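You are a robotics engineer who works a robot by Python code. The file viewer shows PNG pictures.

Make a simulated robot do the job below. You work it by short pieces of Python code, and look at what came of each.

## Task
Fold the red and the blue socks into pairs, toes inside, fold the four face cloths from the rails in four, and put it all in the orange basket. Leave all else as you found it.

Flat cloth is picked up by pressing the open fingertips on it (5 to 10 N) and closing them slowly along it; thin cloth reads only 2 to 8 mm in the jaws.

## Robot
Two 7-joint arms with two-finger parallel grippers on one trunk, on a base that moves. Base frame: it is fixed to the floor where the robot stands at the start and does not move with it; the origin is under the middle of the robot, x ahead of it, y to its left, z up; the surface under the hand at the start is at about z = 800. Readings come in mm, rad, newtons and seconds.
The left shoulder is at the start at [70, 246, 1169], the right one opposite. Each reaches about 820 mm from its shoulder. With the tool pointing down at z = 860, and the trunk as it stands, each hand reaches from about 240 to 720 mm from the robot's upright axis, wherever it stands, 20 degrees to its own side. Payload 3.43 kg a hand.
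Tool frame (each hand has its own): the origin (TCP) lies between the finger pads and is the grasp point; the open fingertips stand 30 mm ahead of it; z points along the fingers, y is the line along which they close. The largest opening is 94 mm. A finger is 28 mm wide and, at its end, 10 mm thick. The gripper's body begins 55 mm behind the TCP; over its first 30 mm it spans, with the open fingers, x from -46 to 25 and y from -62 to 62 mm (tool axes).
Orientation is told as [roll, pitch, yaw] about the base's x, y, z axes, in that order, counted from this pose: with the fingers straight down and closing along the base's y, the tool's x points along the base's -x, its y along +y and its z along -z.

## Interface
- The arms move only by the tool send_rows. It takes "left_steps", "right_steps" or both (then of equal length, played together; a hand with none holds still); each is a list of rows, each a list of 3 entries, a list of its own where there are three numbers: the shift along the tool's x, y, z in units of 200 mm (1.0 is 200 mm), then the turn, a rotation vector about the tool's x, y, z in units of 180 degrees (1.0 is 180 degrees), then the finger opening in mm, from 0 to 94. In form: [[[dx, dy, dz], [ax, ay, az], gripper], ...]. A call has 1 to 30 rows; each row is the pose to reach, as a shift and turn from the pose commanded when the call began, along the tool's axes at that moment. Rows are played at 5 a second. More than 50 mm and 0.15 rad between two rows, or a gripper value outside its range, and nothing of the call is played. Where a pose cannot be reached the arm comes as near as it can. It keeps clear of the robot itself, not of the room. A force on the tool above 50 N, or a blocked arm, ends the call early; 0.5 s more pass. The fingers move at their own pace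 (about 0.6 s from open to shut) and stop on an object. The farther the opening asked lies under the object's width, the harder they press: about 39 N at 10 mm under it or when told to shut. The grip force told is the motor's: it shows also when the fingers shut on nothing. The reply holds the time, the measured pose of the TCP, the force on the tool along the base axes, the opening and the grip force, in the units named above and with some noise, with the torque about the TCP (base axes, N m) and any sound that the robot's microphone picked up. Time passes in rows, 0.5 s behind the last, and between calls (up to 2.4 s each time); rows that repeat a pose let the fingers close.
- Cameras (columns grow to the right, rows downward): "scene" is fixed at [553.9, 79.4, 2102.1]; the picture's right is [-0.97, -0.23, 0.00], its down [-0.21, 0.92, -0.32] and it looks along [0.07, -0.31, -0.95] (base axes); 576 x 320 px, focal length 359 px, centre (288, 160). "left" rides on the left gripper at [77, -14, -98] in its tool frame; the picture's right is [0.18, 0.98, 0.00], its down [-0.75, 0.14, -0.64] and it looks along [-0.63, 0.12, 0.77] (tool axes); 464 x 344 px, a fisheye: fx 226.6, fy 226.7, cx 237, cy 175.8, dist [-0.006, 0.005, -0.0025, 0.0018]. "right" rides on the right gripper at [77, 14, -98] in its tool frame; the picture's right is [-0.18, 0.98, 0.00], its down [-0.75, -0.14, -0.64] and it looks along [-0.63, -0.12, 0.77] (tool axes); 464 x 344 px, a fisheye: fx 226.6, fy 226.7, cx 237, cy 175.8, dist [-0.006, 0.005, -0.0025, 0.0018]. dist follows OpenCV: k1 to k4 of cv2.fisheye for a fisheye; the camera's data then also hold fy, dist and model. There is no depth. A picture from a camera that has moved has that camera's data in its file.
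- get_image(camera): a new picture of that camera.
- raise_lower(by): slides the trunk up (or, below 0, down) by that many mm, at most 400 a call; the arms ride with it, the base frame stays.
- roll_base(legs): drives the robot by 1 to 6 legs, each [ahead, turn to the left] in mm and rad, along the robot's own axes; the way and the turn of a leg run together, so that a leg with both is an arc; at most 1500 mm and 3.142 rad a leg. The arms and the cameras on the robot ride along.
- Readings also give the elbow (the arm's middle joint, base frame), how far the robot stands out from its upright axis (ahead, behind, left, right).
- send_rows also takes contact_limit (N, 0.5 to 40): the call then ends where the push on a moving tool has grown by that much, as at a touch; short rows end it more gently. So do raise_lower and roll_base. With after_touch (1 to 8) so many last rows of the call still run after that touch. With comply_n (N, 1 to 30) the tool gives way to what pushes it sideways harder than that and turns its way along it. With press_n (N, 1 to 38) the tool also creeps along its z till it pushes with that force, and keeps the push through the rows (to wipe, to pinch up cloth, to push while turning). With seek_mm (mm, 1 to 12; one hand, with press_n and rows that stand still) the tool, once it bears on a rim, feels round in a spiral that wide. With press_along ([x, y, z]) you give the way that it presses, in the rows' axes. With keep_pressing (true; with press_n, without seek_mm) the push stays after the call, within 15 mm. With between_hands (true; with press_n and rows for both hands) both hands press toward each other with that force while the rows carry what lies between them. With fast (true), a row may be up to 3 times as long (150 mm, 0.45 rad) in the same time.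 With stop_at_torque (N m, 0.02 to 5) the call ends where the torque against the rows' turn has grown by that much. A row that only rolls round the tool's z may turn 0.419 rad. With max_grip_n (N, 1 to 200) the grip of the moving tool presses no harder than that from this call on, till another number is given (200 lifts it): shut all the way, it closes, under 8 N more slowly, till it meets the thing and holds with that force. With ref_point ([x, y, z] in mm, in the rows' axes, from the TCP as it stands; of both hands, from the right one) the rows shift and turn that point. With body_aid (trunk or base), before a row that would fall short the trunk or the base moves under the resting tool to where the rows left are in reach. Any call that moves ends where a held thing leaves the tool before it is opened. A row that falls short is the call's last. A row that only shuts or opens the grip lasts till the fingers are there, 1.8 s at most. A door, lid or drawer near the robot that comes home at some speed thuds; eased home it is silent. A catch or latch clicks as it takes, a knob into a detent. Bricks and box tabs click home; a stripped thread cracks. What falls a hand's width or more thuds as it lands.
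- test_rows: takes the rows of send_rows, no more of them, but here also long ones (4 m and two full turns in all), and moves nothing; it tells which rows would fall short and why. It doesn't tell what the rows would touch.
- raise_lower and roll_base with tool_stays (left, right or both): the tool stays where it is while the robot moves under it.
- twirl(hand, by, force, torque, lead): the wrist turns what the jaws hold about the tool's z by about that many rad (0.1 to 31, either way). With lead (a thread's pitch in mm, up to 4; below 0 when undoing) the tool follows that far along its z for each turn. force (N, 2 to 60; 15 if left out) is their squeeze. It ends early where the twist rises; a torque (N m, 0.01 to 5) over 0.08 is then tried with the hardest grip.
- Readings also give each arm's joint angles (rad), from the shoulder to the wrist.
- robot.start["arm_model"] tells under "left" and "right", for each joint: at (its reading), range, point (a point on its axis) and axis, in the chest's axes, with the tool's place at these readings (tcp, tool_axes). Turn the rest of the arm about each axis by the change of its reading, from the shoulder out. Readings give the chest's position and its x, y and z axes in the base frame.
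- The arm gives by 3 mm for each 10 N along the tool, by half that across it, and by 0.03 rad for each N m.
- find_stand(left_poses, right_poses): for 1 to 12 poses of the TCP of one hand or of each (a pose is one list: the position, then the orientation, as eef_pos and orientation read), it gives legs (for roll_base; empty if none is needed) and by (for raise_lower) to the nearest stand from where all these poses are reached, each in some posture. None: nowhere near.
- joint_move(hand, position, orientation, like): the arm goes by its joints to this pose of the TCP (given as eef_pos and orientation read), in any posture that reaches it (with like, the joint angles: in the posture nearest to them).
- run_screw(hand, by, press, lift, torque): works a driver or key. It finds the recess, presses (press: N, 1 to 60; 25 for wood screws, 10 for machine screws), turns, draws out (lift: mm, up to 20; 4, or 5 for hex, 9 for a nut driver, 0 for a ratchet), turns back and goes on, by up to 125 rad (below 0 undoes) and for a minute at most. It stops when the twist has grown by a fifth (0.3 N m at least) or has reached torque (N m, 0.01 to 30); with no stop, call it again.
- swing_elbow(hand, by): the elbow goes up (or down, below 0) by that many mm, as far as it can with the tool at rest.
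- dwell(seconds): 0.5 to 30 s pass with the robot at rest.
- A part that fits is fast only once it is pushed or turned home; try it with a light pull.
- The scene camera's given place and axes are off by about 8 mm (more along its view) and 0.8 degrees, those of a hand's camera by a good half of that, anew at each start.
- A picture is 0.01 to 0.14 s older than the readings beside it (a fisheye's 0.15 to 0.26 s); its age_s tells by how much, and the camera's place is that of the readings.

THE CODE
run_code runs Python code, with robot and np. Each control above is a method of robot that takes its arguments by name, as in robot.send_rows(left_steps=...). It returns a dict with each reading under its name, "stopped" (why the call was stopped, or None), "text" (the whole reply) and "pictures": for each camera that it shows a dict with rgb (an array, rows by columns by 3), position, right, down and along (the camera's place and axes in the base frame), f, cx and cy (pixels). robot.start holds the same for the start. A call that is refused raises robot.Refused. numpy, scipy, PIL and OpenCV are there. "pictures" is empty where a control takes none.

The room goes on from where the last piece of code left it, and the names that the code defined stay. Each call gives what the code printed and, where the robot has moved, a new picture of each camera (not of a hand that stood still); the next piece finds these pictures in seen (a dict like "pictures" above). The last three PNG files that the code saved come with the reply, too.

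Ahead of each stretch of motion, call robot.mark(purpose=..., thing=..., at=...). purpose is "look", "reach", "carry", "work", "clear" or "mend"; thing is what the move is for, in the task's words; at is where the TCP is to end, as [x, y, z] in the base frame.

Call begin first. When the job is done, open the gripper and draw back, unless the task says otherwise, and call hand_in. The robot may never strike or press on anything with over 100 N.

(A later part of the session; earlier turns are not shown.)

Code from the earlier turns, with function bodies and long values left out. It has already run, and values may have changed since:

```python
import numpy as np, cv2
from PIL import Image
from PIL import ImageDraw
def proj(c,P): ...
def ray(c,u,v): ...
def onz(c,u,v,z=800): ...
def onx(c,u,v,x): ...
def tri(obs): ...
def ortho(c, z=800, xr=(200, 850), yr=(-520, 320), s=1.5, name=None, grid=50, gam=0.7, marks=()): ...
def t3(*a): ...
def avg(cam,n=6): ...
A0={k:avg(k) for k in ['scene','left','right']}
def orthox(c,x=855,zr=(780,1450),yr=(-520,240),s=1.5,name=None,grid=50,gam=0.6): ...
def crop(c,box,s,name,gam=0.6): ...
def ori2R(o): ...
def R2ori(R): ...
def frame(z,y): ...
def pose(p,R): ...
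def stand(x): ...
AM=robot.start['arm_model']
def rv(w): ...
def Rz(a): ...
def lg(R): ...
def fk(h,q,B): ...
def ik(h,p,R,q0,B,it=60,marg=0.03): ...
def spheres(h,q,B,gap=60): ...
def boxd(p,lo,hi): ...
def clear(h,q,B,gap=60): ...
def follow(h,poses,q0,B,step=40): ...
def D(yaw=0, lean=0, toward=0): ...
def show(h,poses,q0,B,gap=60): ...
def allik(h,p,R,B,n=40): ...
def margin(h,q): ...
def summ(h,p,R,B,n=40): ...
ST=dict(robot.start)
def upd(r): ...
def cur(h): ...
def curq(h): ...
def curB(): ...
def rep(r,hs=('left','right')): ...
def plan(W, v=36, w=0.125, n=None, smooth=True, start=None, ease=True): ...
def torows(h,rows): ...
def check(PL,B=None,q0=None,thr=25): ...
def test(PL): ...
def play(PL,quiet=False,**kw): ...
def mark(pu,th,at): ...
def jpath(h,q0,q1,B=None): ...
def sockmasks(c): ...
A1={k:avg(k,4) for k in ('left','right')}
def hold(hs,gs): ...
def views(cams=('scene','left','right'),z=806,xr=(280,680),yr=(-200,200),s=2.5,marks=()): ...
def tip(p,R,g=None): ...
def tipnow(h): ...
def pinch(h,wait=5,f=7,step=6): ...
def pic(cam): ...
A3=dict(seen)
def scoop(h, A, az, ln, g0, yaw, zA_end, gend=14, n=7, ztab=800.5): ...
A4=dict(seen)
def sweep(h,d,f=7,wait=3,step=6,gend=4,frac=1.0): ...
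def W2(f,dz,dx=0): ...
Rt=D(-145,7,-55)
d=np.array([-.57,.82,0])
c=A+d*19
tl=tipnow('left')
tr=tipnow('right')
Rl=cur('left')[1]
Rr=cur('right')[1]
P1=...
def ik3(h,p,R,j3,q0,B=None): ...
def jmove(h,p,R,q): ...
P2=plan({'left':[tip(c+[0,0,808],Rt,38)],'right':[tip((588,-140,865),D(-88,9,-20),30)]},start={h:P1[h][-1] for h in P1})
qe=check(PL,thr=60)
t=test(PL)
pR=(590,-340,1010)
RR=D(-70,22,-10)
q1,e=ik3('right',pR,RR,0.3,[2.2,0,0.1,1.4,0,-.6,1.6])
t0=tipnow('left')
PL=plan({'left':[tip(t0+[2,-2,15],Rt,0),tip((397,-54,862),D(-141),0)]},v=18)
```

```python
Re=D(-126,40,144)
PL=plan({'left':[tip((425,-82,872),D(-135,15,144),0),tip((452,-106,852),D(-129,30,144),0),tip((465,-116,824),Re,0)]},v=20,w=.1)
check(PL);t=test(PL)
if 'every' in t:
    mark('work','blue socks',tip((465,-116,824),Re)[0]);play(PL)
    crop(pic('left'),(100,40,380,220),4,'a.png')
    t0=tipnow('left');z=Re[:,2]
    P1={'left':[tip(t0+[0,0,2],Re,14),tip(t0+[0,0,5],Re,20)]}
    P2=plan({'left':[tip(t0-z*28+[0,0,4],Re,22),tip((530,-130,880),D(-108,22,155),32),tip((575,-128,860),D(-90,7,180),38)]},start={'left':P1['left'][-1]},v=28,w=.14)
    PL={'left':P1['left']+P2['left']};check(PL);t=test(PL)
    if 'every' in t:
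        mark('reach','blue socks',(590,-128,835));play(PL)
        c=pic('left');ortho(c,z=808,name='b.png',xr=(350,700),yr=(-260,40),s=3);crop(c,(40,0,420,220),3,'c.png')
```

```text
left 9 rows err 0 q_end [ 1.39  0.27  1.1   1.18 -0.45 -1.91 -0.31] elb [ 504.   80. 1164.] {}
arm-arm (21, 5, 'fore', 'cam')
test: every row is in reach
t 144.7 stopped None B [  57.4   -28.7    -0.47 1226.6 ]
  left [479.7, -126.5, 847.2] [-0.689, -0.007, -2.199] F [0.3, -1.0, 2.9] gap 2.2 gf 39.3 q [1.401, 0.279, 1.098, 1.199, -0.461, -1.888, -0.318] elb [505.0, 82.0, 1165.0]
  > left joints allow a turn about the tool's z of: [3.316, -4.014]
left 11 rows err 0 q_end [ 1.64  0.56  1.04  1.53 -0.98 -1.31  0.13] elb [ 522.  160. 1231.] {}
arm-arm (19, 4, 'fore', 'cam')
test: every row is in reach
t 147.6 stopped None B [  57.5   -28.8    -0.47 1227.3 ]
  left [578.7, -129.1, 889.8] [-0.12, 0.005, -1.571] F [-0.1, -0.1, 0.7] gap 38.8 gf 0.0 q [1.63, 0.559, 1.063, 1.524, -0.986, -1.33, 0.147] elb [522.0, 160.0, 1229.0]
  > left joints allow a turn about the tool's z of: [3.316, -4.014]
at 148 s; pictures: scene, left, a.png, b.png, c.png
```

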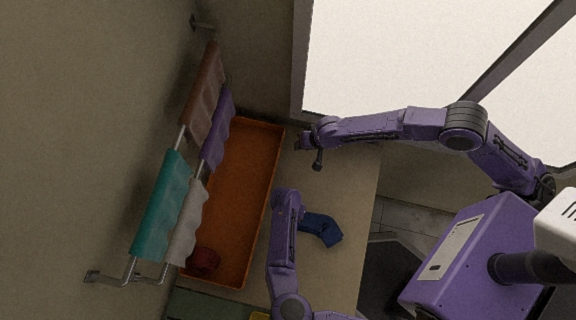

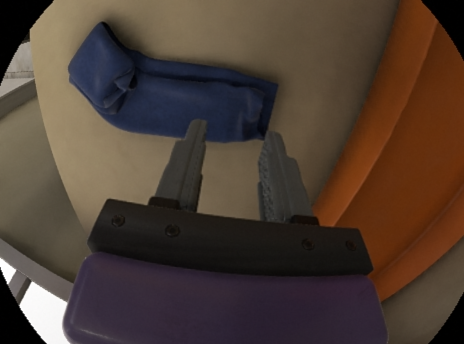

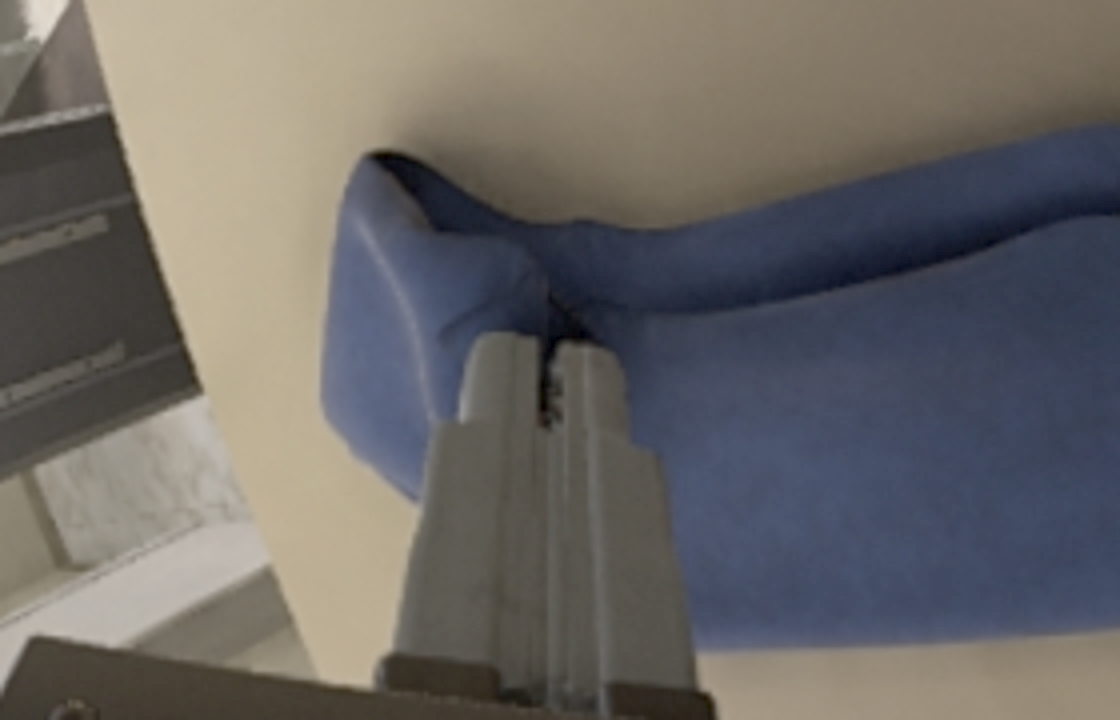

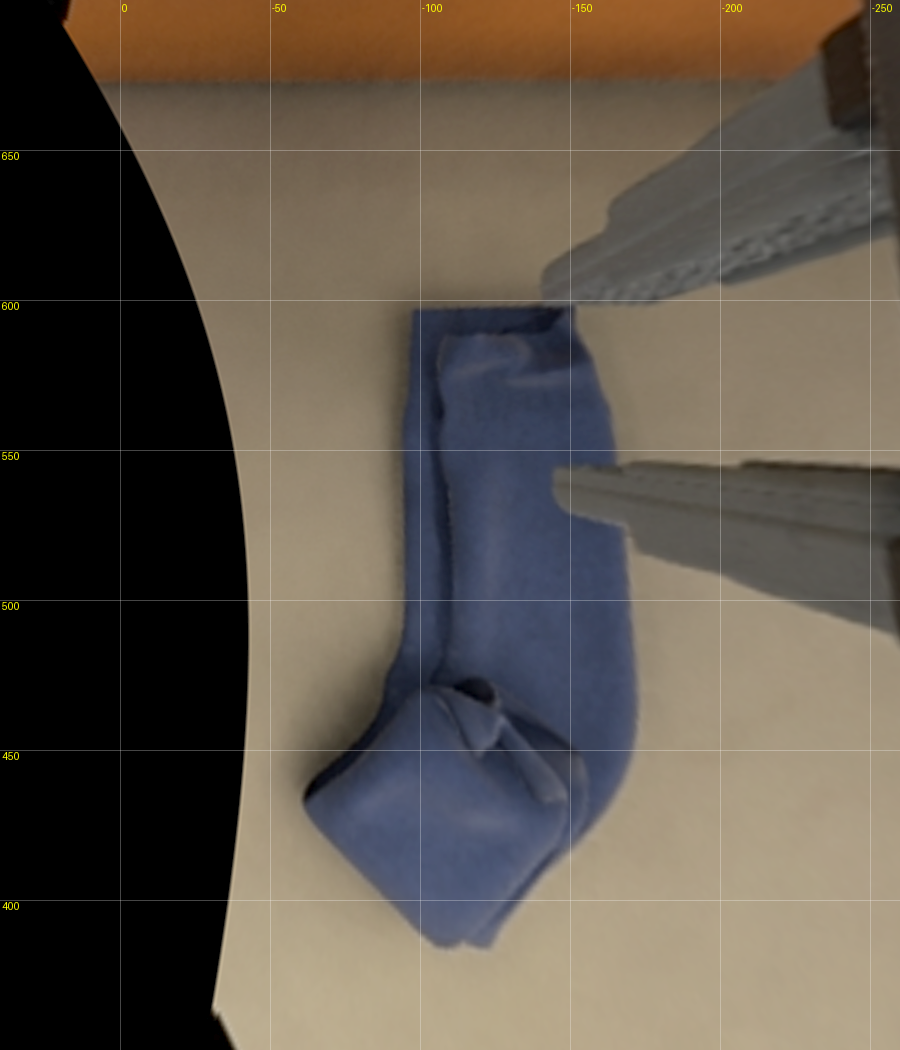

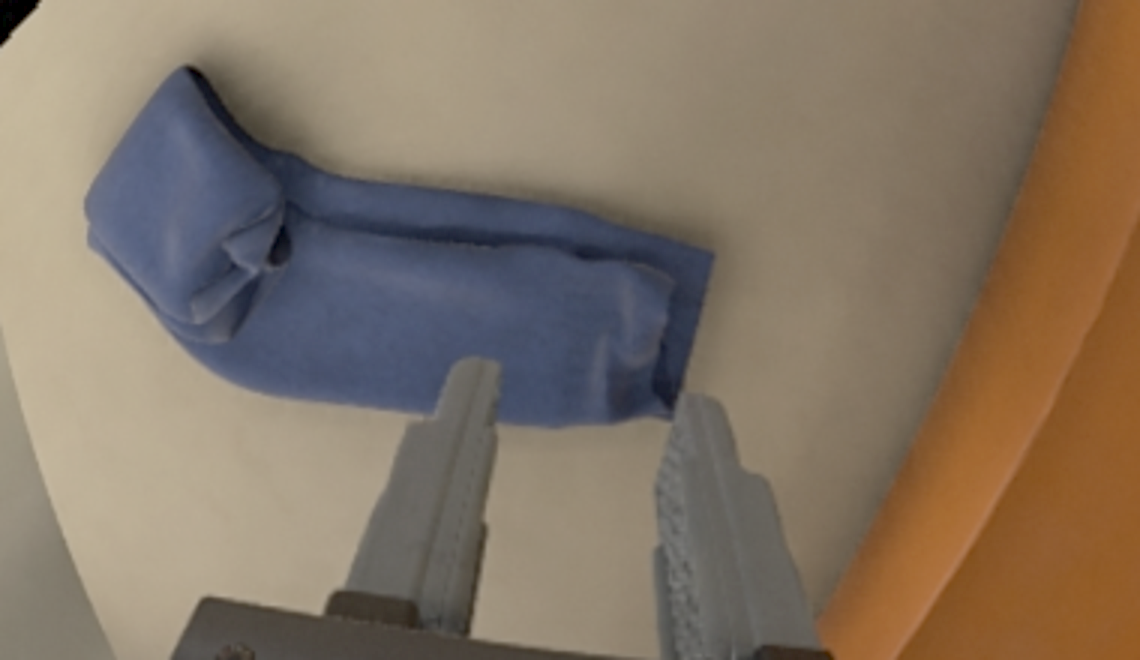

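```python
R=D(-90,7,180)
mark('reach','blue socks',(570,-125,834));play(plan({'left':[tip((584,-125,822),R,38),tip((583,-125,807),R,38)]},v=20),quiet=True)
r=sweep('left',(-1,0,0),wait=5)
t0=tipnow('left');Re=D(-98,40,-8)
PL=plan({'left':[tip(t0+[-2,0,15],R,0),tip((535,-124,862),D(-90),0),tip((485,-121,884),D(-93,12,-8),0),tip((440,-117,866),D(-96,28,-8),0),tip((412,-114,830),Re,0)]},v=20,w=.1)
check(PL);t=test(PL)
if 'every' in t and ST['left_finger_gap']>1.5:
    mark('work','blue socks',tip((412,-114,830),Re)[0]);play(PL)
    crop(pic('left'),(130,30,380,200),5,'a.png')
```

```text
touch [ 583.05 -125.14  802.99] [1.0, -0.3, 8.3]
t 152.1 stopped None B [  57.    -28.8    -0.47 1227.  ]
  left [569.6, -125.5, 832.9] [-0.119, 0.0, -1.571] F [2.6, -0.2, 6.2] gap 6.2 gf 9.3 q [1.525, 0.52, 1.031, 1.466, -1.082, -1.21, 0.11] elb [520.0, 150.0, 1200.0]
  > left joints allow a turn about the tool's z of: [3.142, -4.014]
tip [ 566.04 -125.5   803.11]
left 14 rows err 0 q_end [ 1.69  0.    0.7   2.18 -1.83 -1.75  1.75] elb [ 481.   12. 1239.] {}
arm-arm (51, 3, 'fore', 'cam')
test: every row is in reach
t 155.5 stopped None B [  57.7   -28.7    -0.47 1225.8 ]
  left [392.6, -110.8, 851.1] [0.693, 0.0, -1.712] F [0.2, 0.7, 0.1] gap 4.7 gf 39.2 q [1.677, 0.016, 0.71, 2.18, -1.831, -1.756, 1.744] elb [484.0, 14.9, 1234.0]
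  > left joints allow a turn about the tool's z of: [4.014, -2.443]
at 156 s; pictures: scene, left, a.png
```

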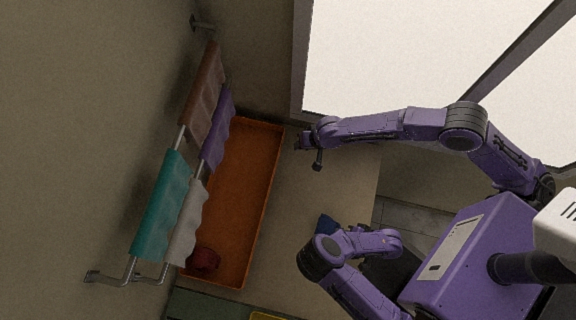

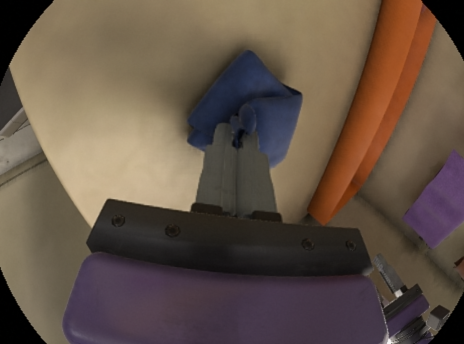

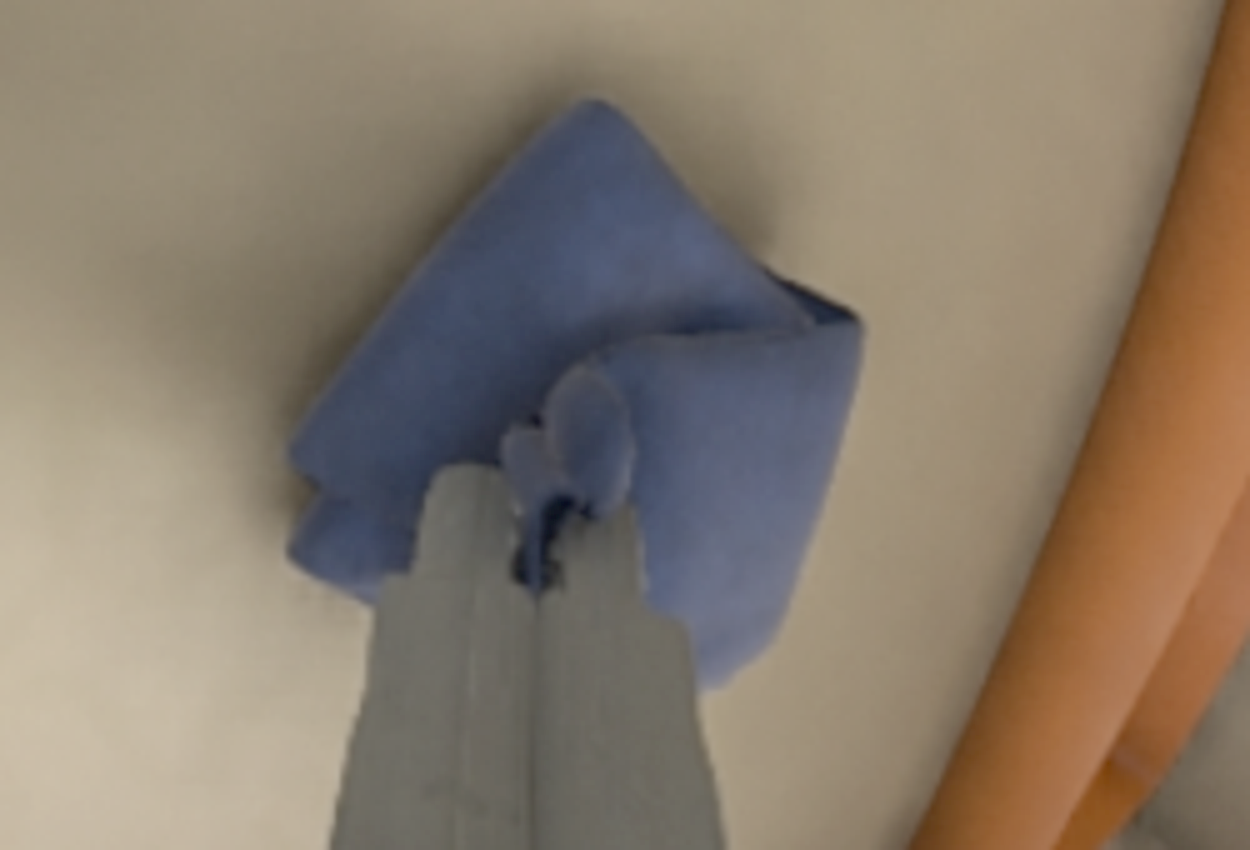

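```python
t0=tipnow('left')+[-5,0,-4];z=Re[:,2]
P1={'left':[tip(t0,Re,0),tip(t0+[0,0,2],Re,14),tip(t0+[0,0,4],Re,18)]}
P2=plan({'left':[tip(t0-z*26+[0,0,5],Re,19),tip((398,-112,868),D(-98,28,-8),66)]},start={'left':P1['left'][-1]},v=16,w=.1)
PL={'left':P1['left']+P2['left']};check(PL);t=test(PL)
if 'every' in t:
    mark('clear','blue socks',(384,-110,894));play(PL)
c=pic('left');crop(c,(130,30,380,200),5,'a.png');ortho(c,z=815,name='b.png',xr=(300,560),yr=(-240,0),s=4)
```

```text
left 9 rows err 0 q_end [ 1.78  0.22  0.85  2.3  -1.73 -1.6   1.48] elb [ 504.   68. 1266.] {}
arm-arm (174, 8, 'body', 'cam')
test: every row is in reach
t 157.9 stopped None B [  57.4   -29.1    -0.47 1226.  ]
  left [383.9, -110.2, 894.0] [0.49, 0.002, -1.712] F [-0.3, 0.3, -0.4] gap 66.3 gf 0.0 q [1.785, 0.215, 0.85, 2.299, -1.735, -1.592, 1.477] elb [503.0, 66.0, 1268.0]
  > left joints allow a turn about the tool's z of: [4.538, -1.571]
at 158 s; pictures: scene, left, a.png, b.png
```

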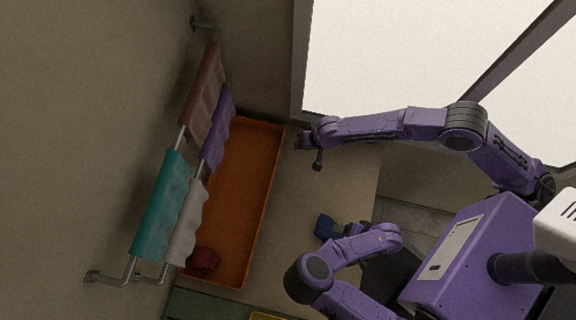

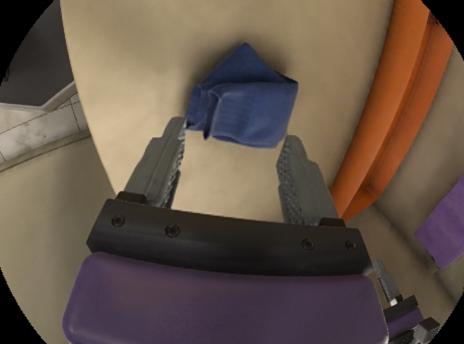

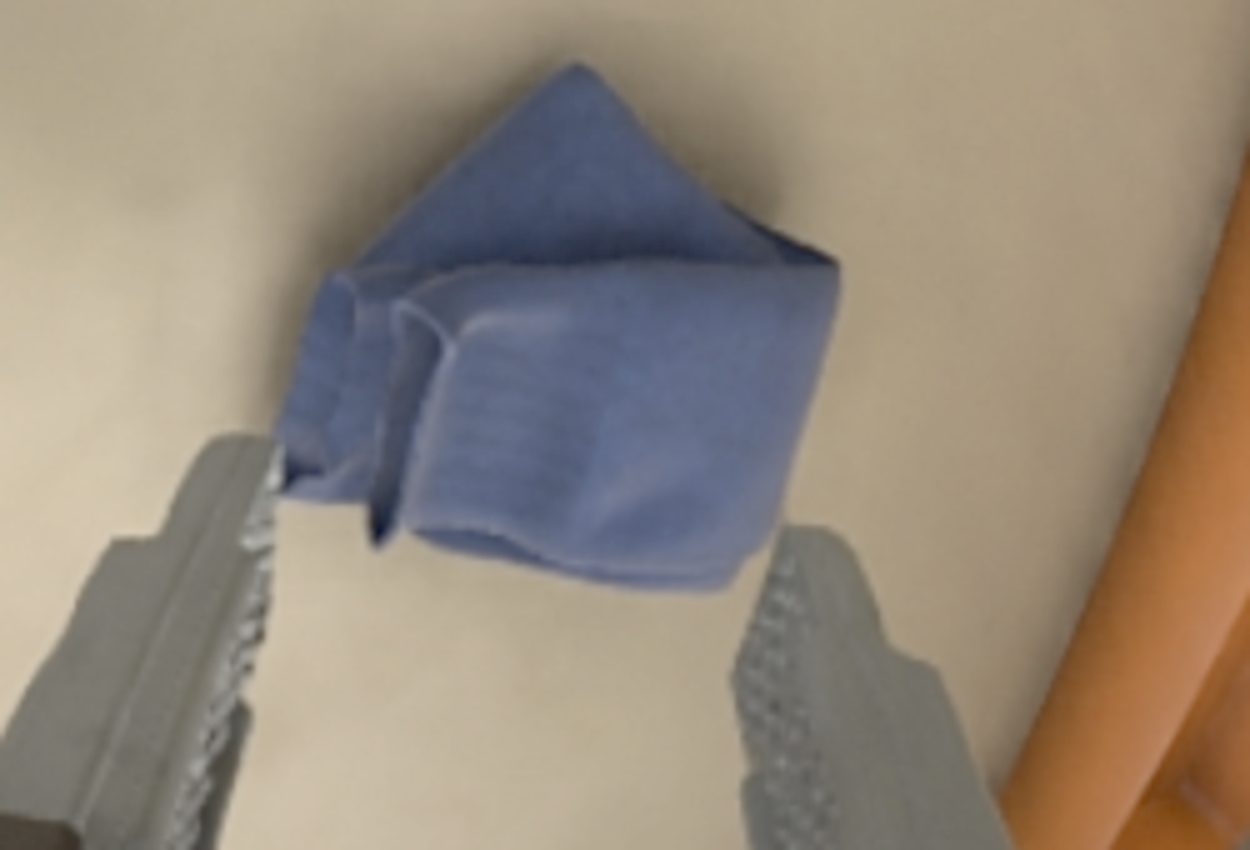

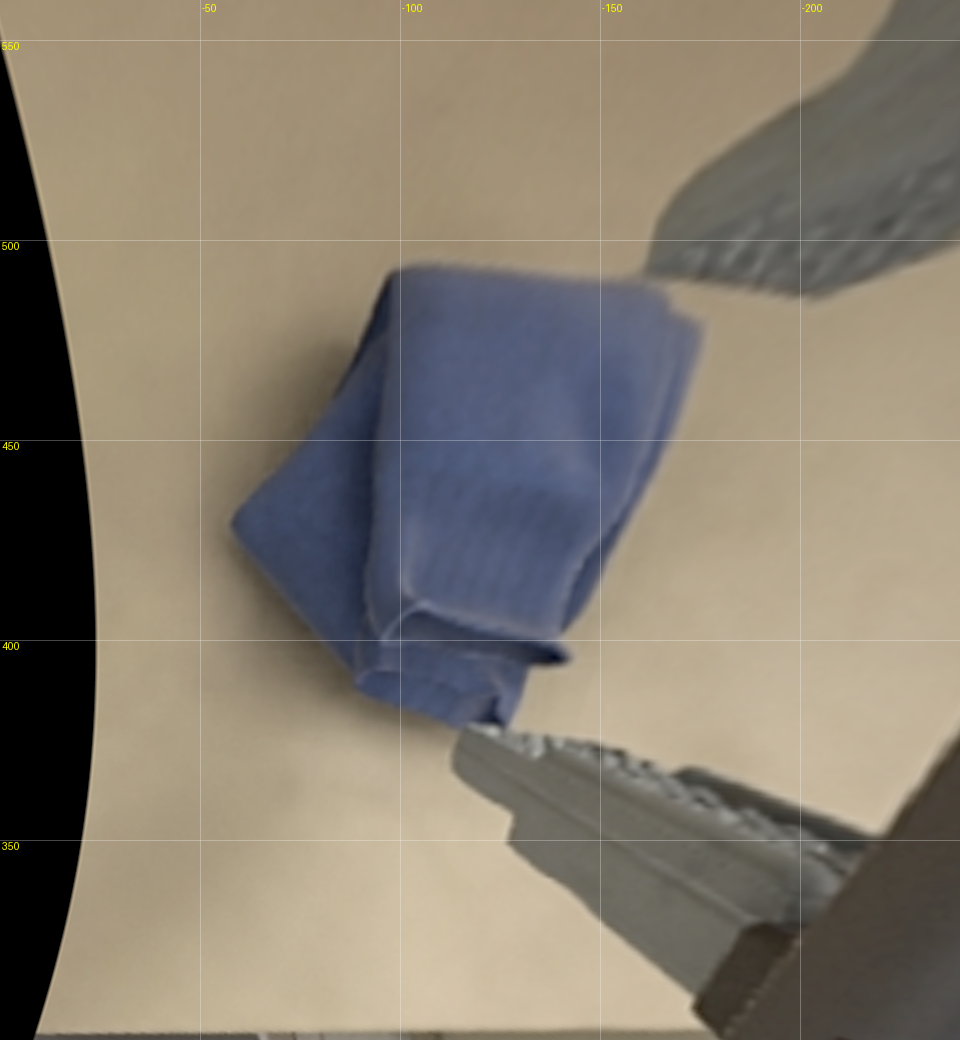

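```python
R,c0,rows=scoop('left',(439,-116),-8,28,74,-98,814,n=8)
PL=plan({'left':[tip(c0+[0,0,18],R,74),tip(c0,R,74)]},v=16)
PL['left']+=rows;check(PL);t=test(PL)
if 'every' in t:
    mark('reach','blue socks',rows[-1][0]);r=play(PL)
    crop(pic('left'),(130,30,380,200),5,'a.png')
    t0=tipnow('left')
    PL=plan({'left':[tip(t0+[3,0,40],R,0),tip((510,-90,915),R,0),tip((680,-45,935),D(-95,32,-5),0)]},v=30)
    check(PL);mark('carry','blue socks',(788,-28,846));play(PL)
    crop(pic('left'),(130,30,380,200),5,'b.png')
```

```text
left 16 rows err 0 q_end [ 1.66  0.23  0.76  2.13 -1.92 -1.47  1.38] elb [ 509.   73. 1231.] {}
arm-arm (176, 0, 'body', 'cam')
test: every row is in reach
t 166.3 stopped None B [  57.3   -28.9    -0.47 1228.3 ]
  left [419.0, -113.1, 838.8] [0.49, -0.002, -1.712] F [-0.4, -0.1, 2.7] gap 7.4 gf 20.2 q [1.653, 0.244, 0.761, 2.133, -1.925, -1.482, 1.377] elb [509.0, 75.0, 1230.1]
  > left joints allow a turn about the tool's z of: [4.014, -1.745]
left 13 rows err 0 q_end [ 2.    0.81  0.74  1.95 -1.81 -1.16  0.48] elb [ 500.  244. 1298.] {}
arm-arm (108, 5, 'body', 'cam')
t 169.4 stopped None B [  57.5   -29.     -0.47 1225.6 ]
  left [664.4, -42.7, 959.1] [0.552, 0.004, -1.653] F [-1.0, -0.1, -0.2] gap 7.1 gf 18.7 q [2.016, 0.808, 0.735, 1.951, -1.789, -1.164, 0.476] elb [500.0, 242.9, 1298.0]
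  > left joints allow a turn about the tool's z of: [4.887, -2.618]
at 170 s; pictures: scene, left, a.png, b.png
```

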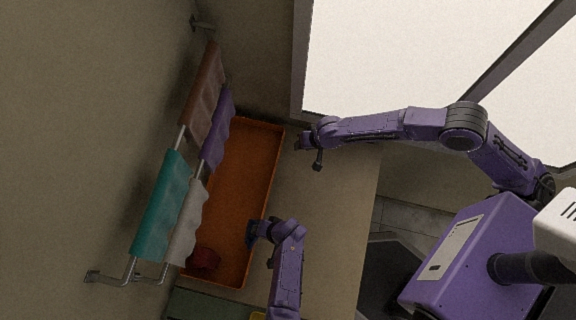

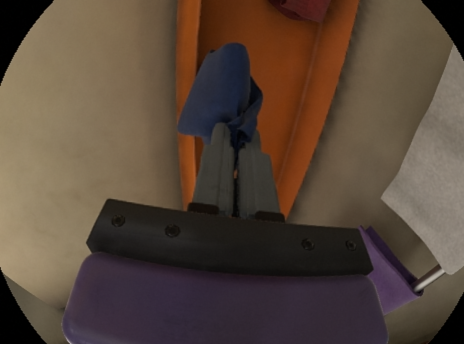

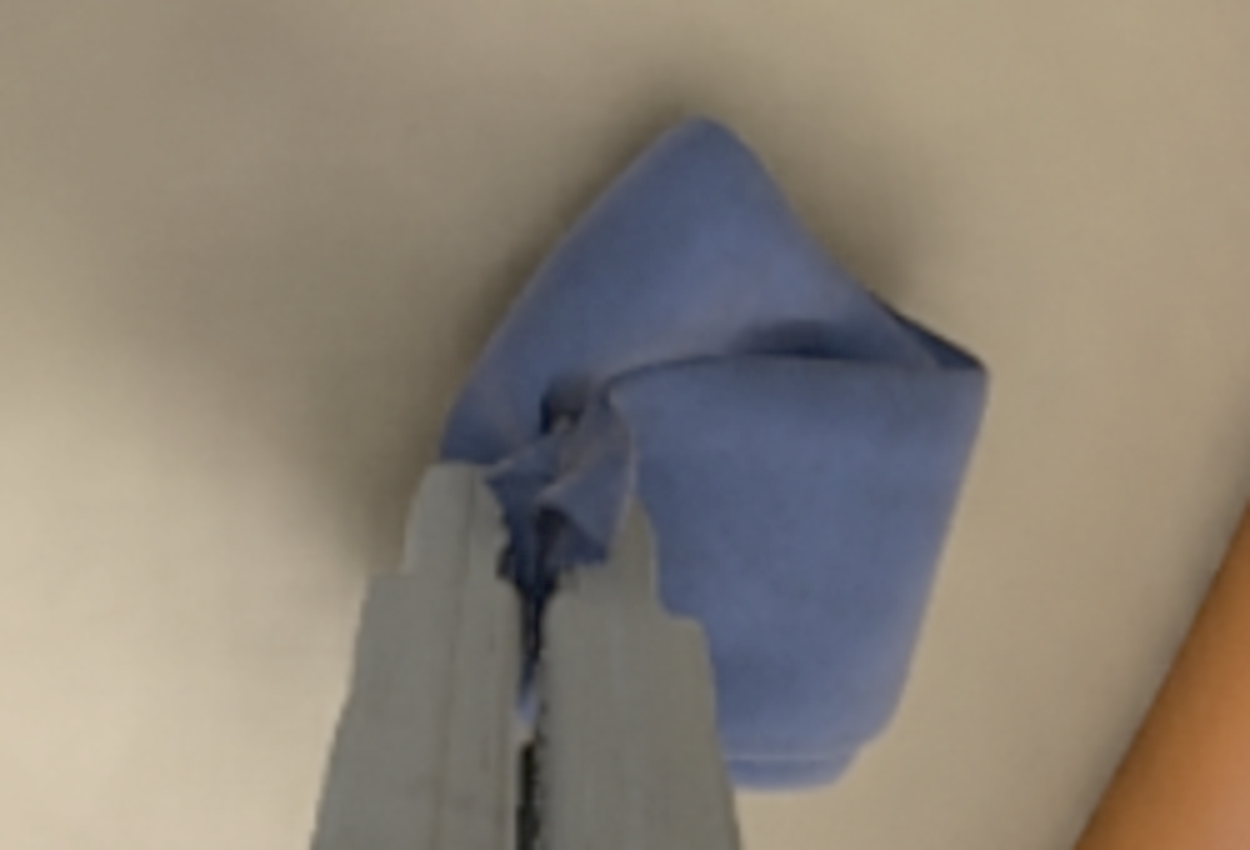

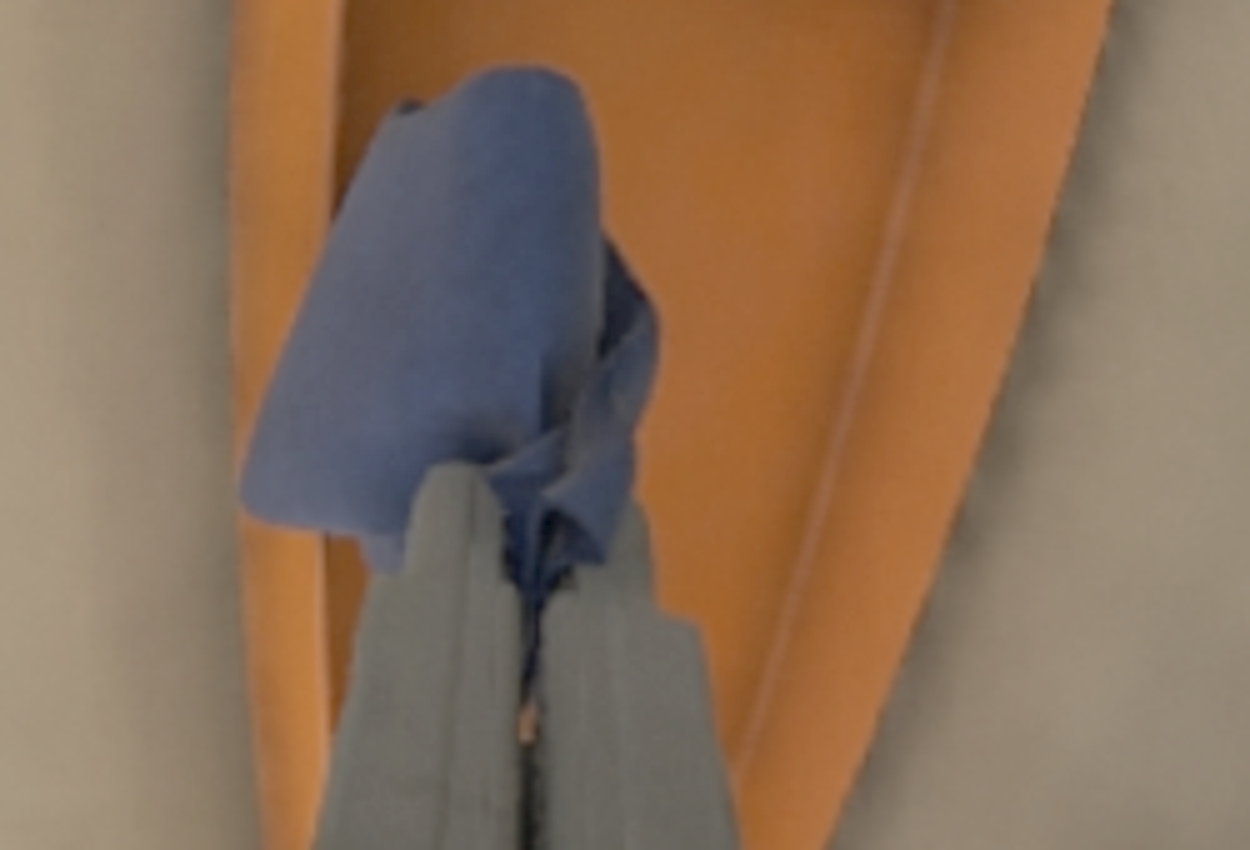

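```python
A7=dict(seen)
Rp=D(-95,36,-5)
PL=plan({'left':[tip((790,-32,922),D(-95,34,-5),0),tip((845,-30,870),Rp,0),tip((830,-30,840),Rp,0),tip((806,-30,822),Rp,0)]},v=20)
check(PL);t=test(PL)
if 'every' in t:
    mark('carry','blue socks',tip((806,-30,822),Rp)[0]);play(PL)
c=pic('left');crop(c,(130,30,380,200),5,'a.png');crop(c,(320,200,464,344),6,'b.png');A8=c
```

```text
left 14 rows err 0 q_end [ 1.62  0.62  0.76  1.31 -1.99 -0.75  0.26] elb [ 521.  184. 1217.] {'rimN': (11, 'body')}
arm-arm (143, 0, 'fore', 'cam')
test: every row is in reach
t 175.4 stopped None B [  57.3   -28.8    -0.47 1225.6 ]
  left [788.8, -29.0, 847.1] [0.632, -0.002, -1.658] F [0.3, -0.1, 1.2] gap 7.1 gf 19.1 q [1.621, 0.628, 0.768, 1.316, -1.997, -0.75, 0.26] elb [521.0, 185.0, 1217.0]
  > left joints allow a turn about the tool's z of: [4.712, -2.967]
at 176 s; pictures: scene, left, a.png, b.png
```

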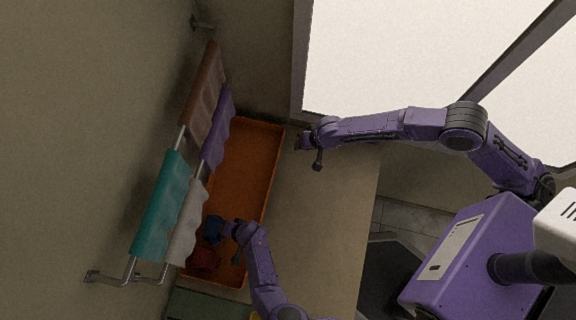

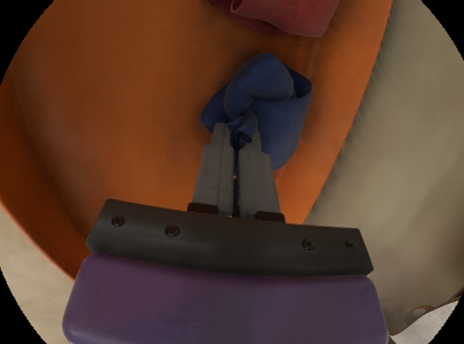

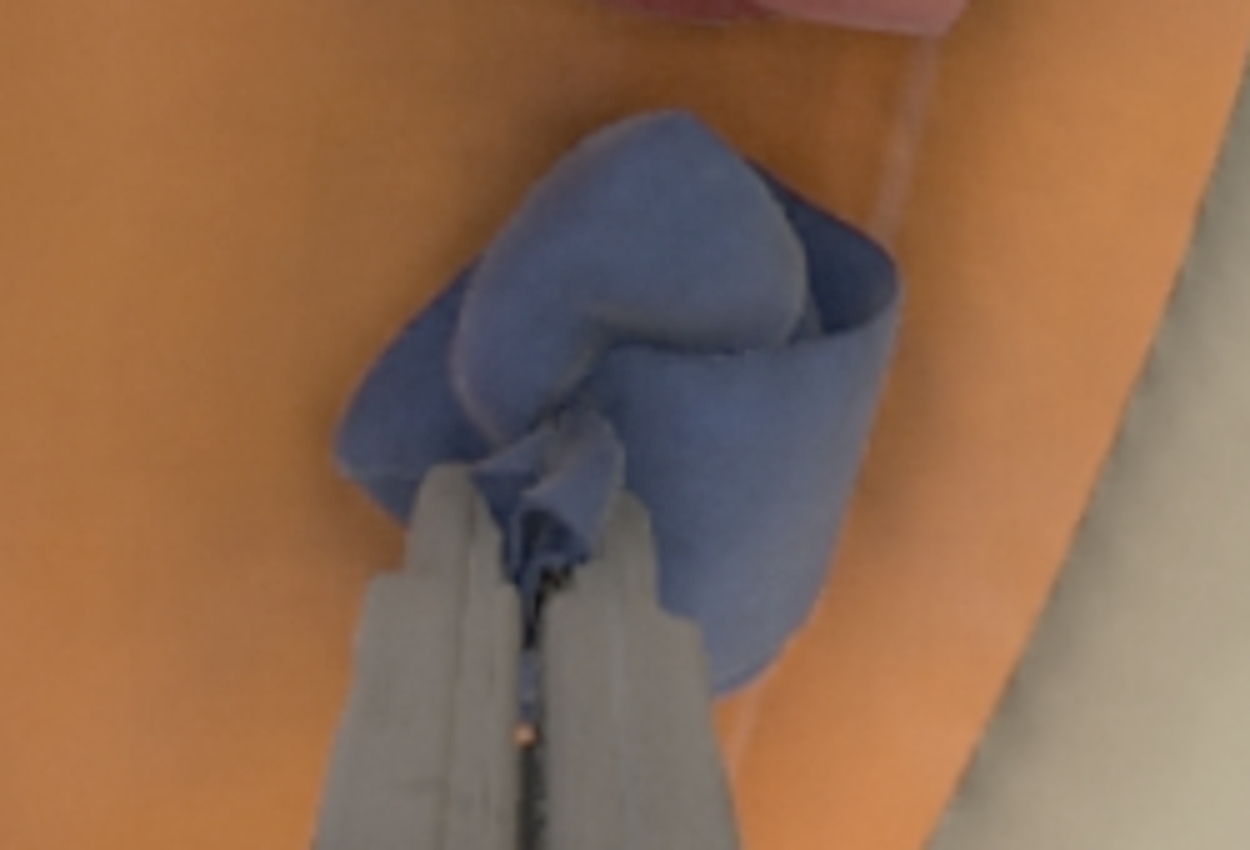

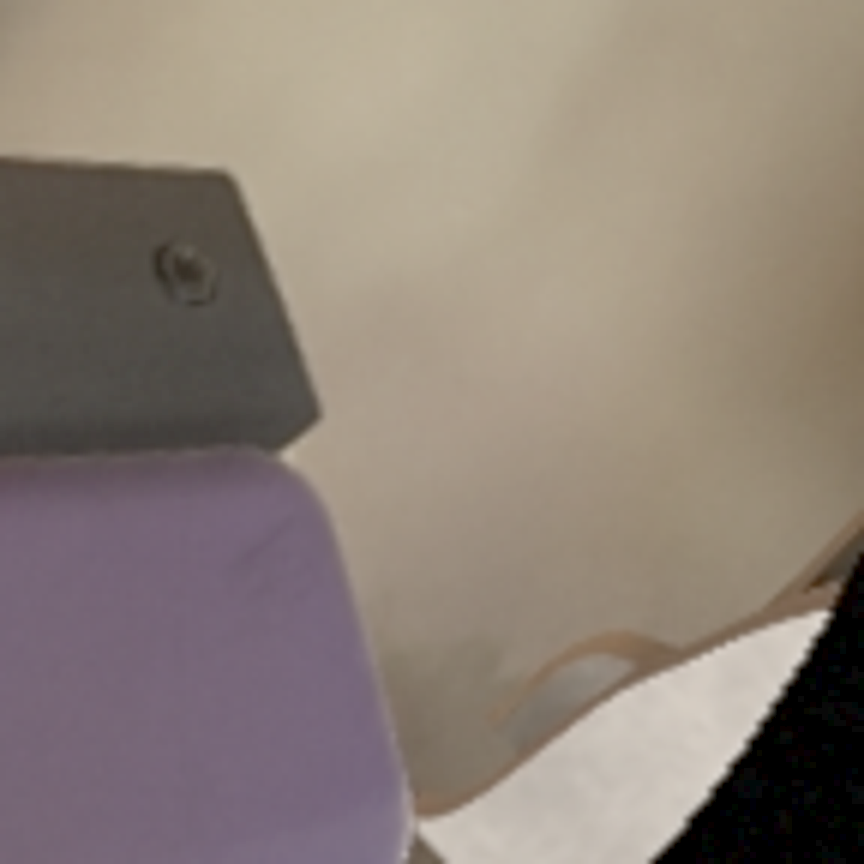

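```python
t0=tipnow('left');z=Rp[:,2]
P1={'left':[tip(t0+[-1,0,1],Rp,18),tip(t0+[-3,0,3],Rp,28)]}
P2=plan({'left':[tip(t0-z*35+[-6,0,8],Rp,30),tip((745,-30,925),D(-90,32,0),40)]},start={'left':P1['left'][-1]},v=24,w=.1)
PL={'left':P1['left']+P2['left']};check(PL)
mark('clear','blue socks',(730,-30,950));play(PL)
c=pic('left');crop(c,(170,0,370,150),6,'a.png');A9=c
ortho(pic('scene'),z=815,name='b.png',xr=(660,930),yr=(-200,170),s=3,gam=.5)
```

```text
left 9 rows err 0 q_end [ 1.93  0.78  0.77  1.71 -1.74 -1.09  0.35] elb [ 507.  231. 1284.] {'rimN': (12, 'body')}
arm-arm (161, 8, 'fore', 'cam')
t 177.7 stopped None B [  57.5   -28.9    -0.47 1226.5 ]
  left [728.7, -29.8, 949.6] [0.56, 0.0, -1.571] F [-0.2, 0.3, -0.1] gap 39.4 gf 0.1 q [1.93, 0.777, 0.764, 1.714, -1.745, -1.087, 0.358] elb [507.0, 231.0, 1284.0]
  > left joints allow a turn about the tool's z of: [3.316, -2.618]
at 178 s; pictures: scene, left, a.png, b.png
```

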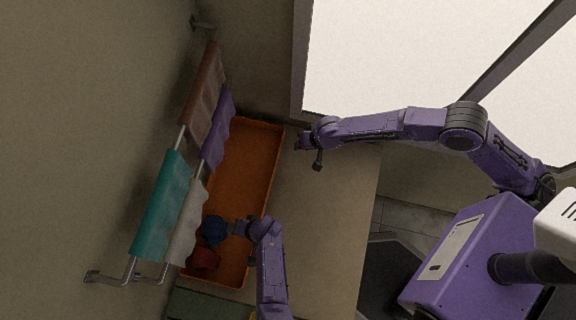

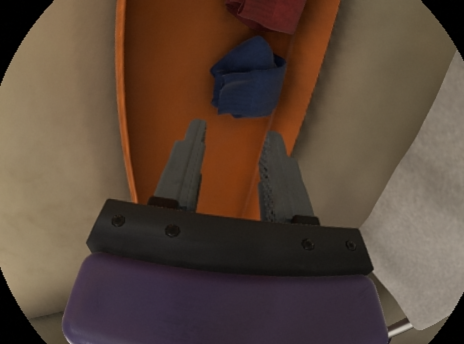

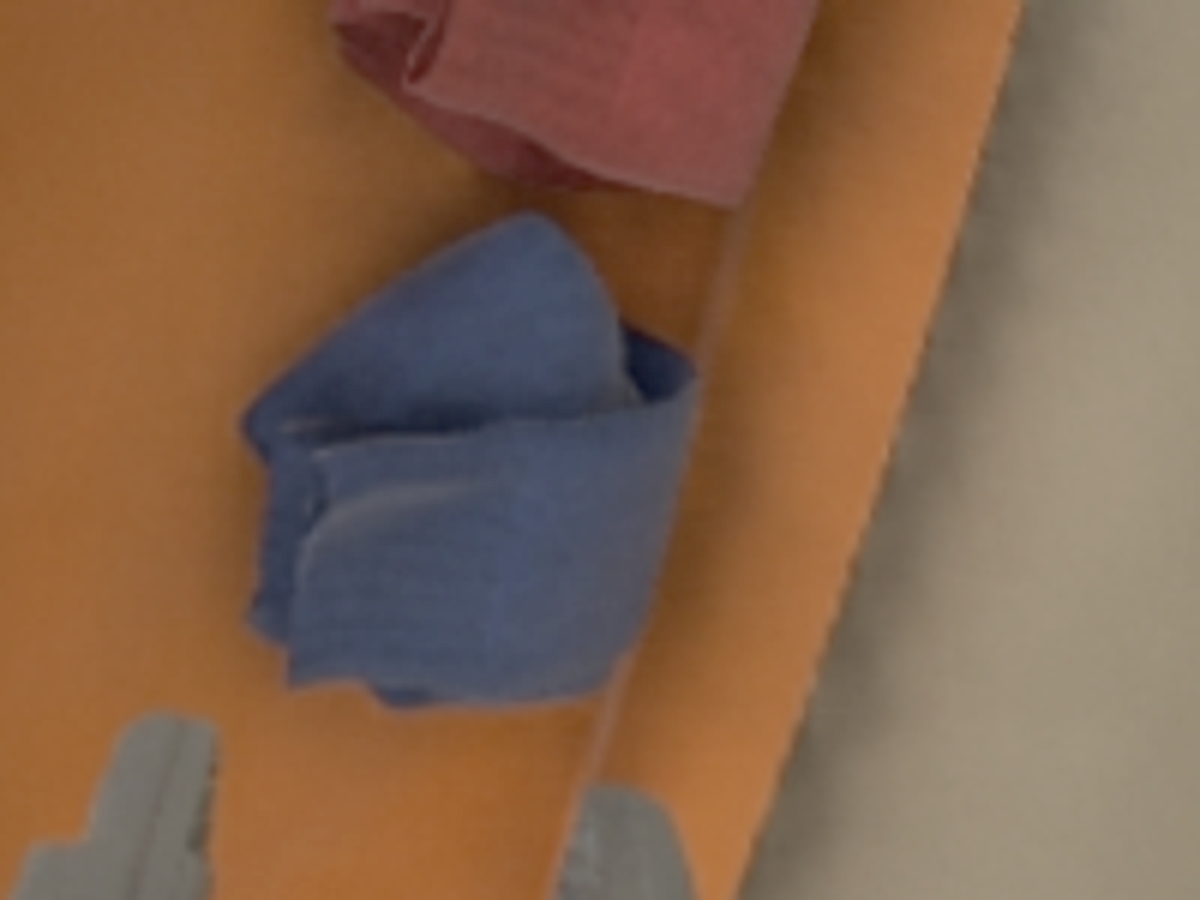

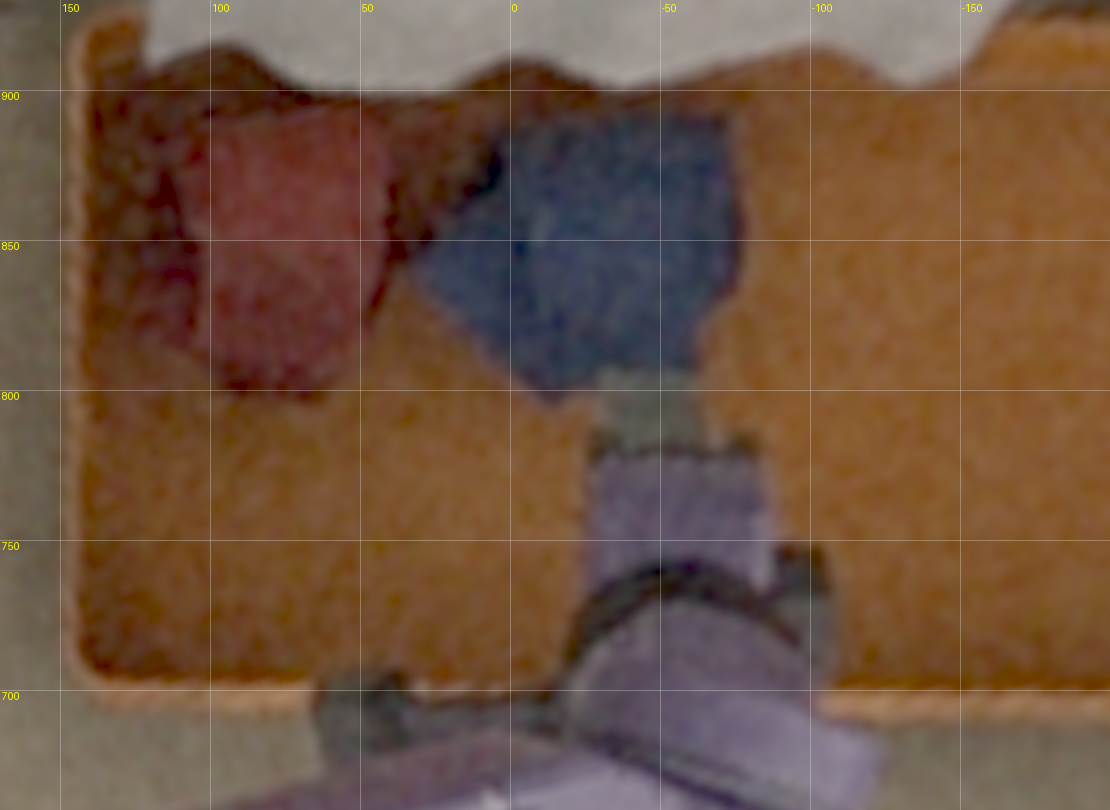

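```python
def strip(c,x,yr,zr,s=4):
    zs=np.arange(zr[1],zr[0],-1/s);ys=np.arange(yr[1],yr[0],-1/s)
    Z,Y=np.meshgrid(zs,ys,indexing='ij');P=np.stack([np.full_like(Z,x),Y,Z],-1)
    uv=proj(c,P).astype(np.float32);im=cv2.remap(c['rgb'],uv[...,0],uv[...,1],cv2.INTER_CUBIC)
    I=Image.fromarray((255*(im/255.)**.7).astype(np.uint8));Dd=ImageDraw.Draw(I,'RGBA')
    for z in range(int(np.ceil(zr[0]/10)*10),zr[1],10):
        r=(zr[1]-z)*s;Dd.line([(0,r),(I.width,r)],fill=(255,255,255,60));Dd.text((2,r),str(z),fill=(255,255,0,255))
    for y in range(int(np.ceil(yr[0]/20)*20),yr[1],20):
        r=(yr[1]-y)*s;Dd.line([(r,0),(r,I.height)],fill=(255,255,255,60));Dd.text((r+2,2),str(y),fill=(255,255,0,255))
    return np.array(I)
def tile(ims,name,n=3):
    while len(ims)%n: ims.append(np.zeros_like(ims[0]))
    Image.fromarray(np.vstack([np.hstack(ims[i:i+n]) for i in range(0,len(ims),n)])).save(name)
cs=[A3['left'],A4['left'],A7['left'],A9,A0['scene']]
for c in cs: print(c['position'])
tile([strip(c,866,(-220,-90),(1080,1190)) for c in cs]+[strip(A1['right'],866,(70,200),(1080,1190))],'a.png')
tile([strip(A0['right'],866,(70,200),(1080,1190)),strip(A0['right'],866,(-490,-360),(1080,1190)),strip(A0['scene'],866,(70,200),(1080,1190)),strip(A0['right'],866,(70,200),(1300,1410)),strip(A0['scene'],866,(70,200),(1300,1410)),strip(A0['left'],866,(-490,-360),(1300,1410))],'b.png')
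print(A1['right']['position'])
```

```text
[343.6 146.2 932.7]
[ 579.1  164.  1030.5]
[ 607.9   38.7 1034.6]
[ 665.    46.7 1024.6]
[ 553.9   79.4 2102.1]
[ 503.9 -301.7 1125.7]
at 178 s; pictures: a.png, b.png
```

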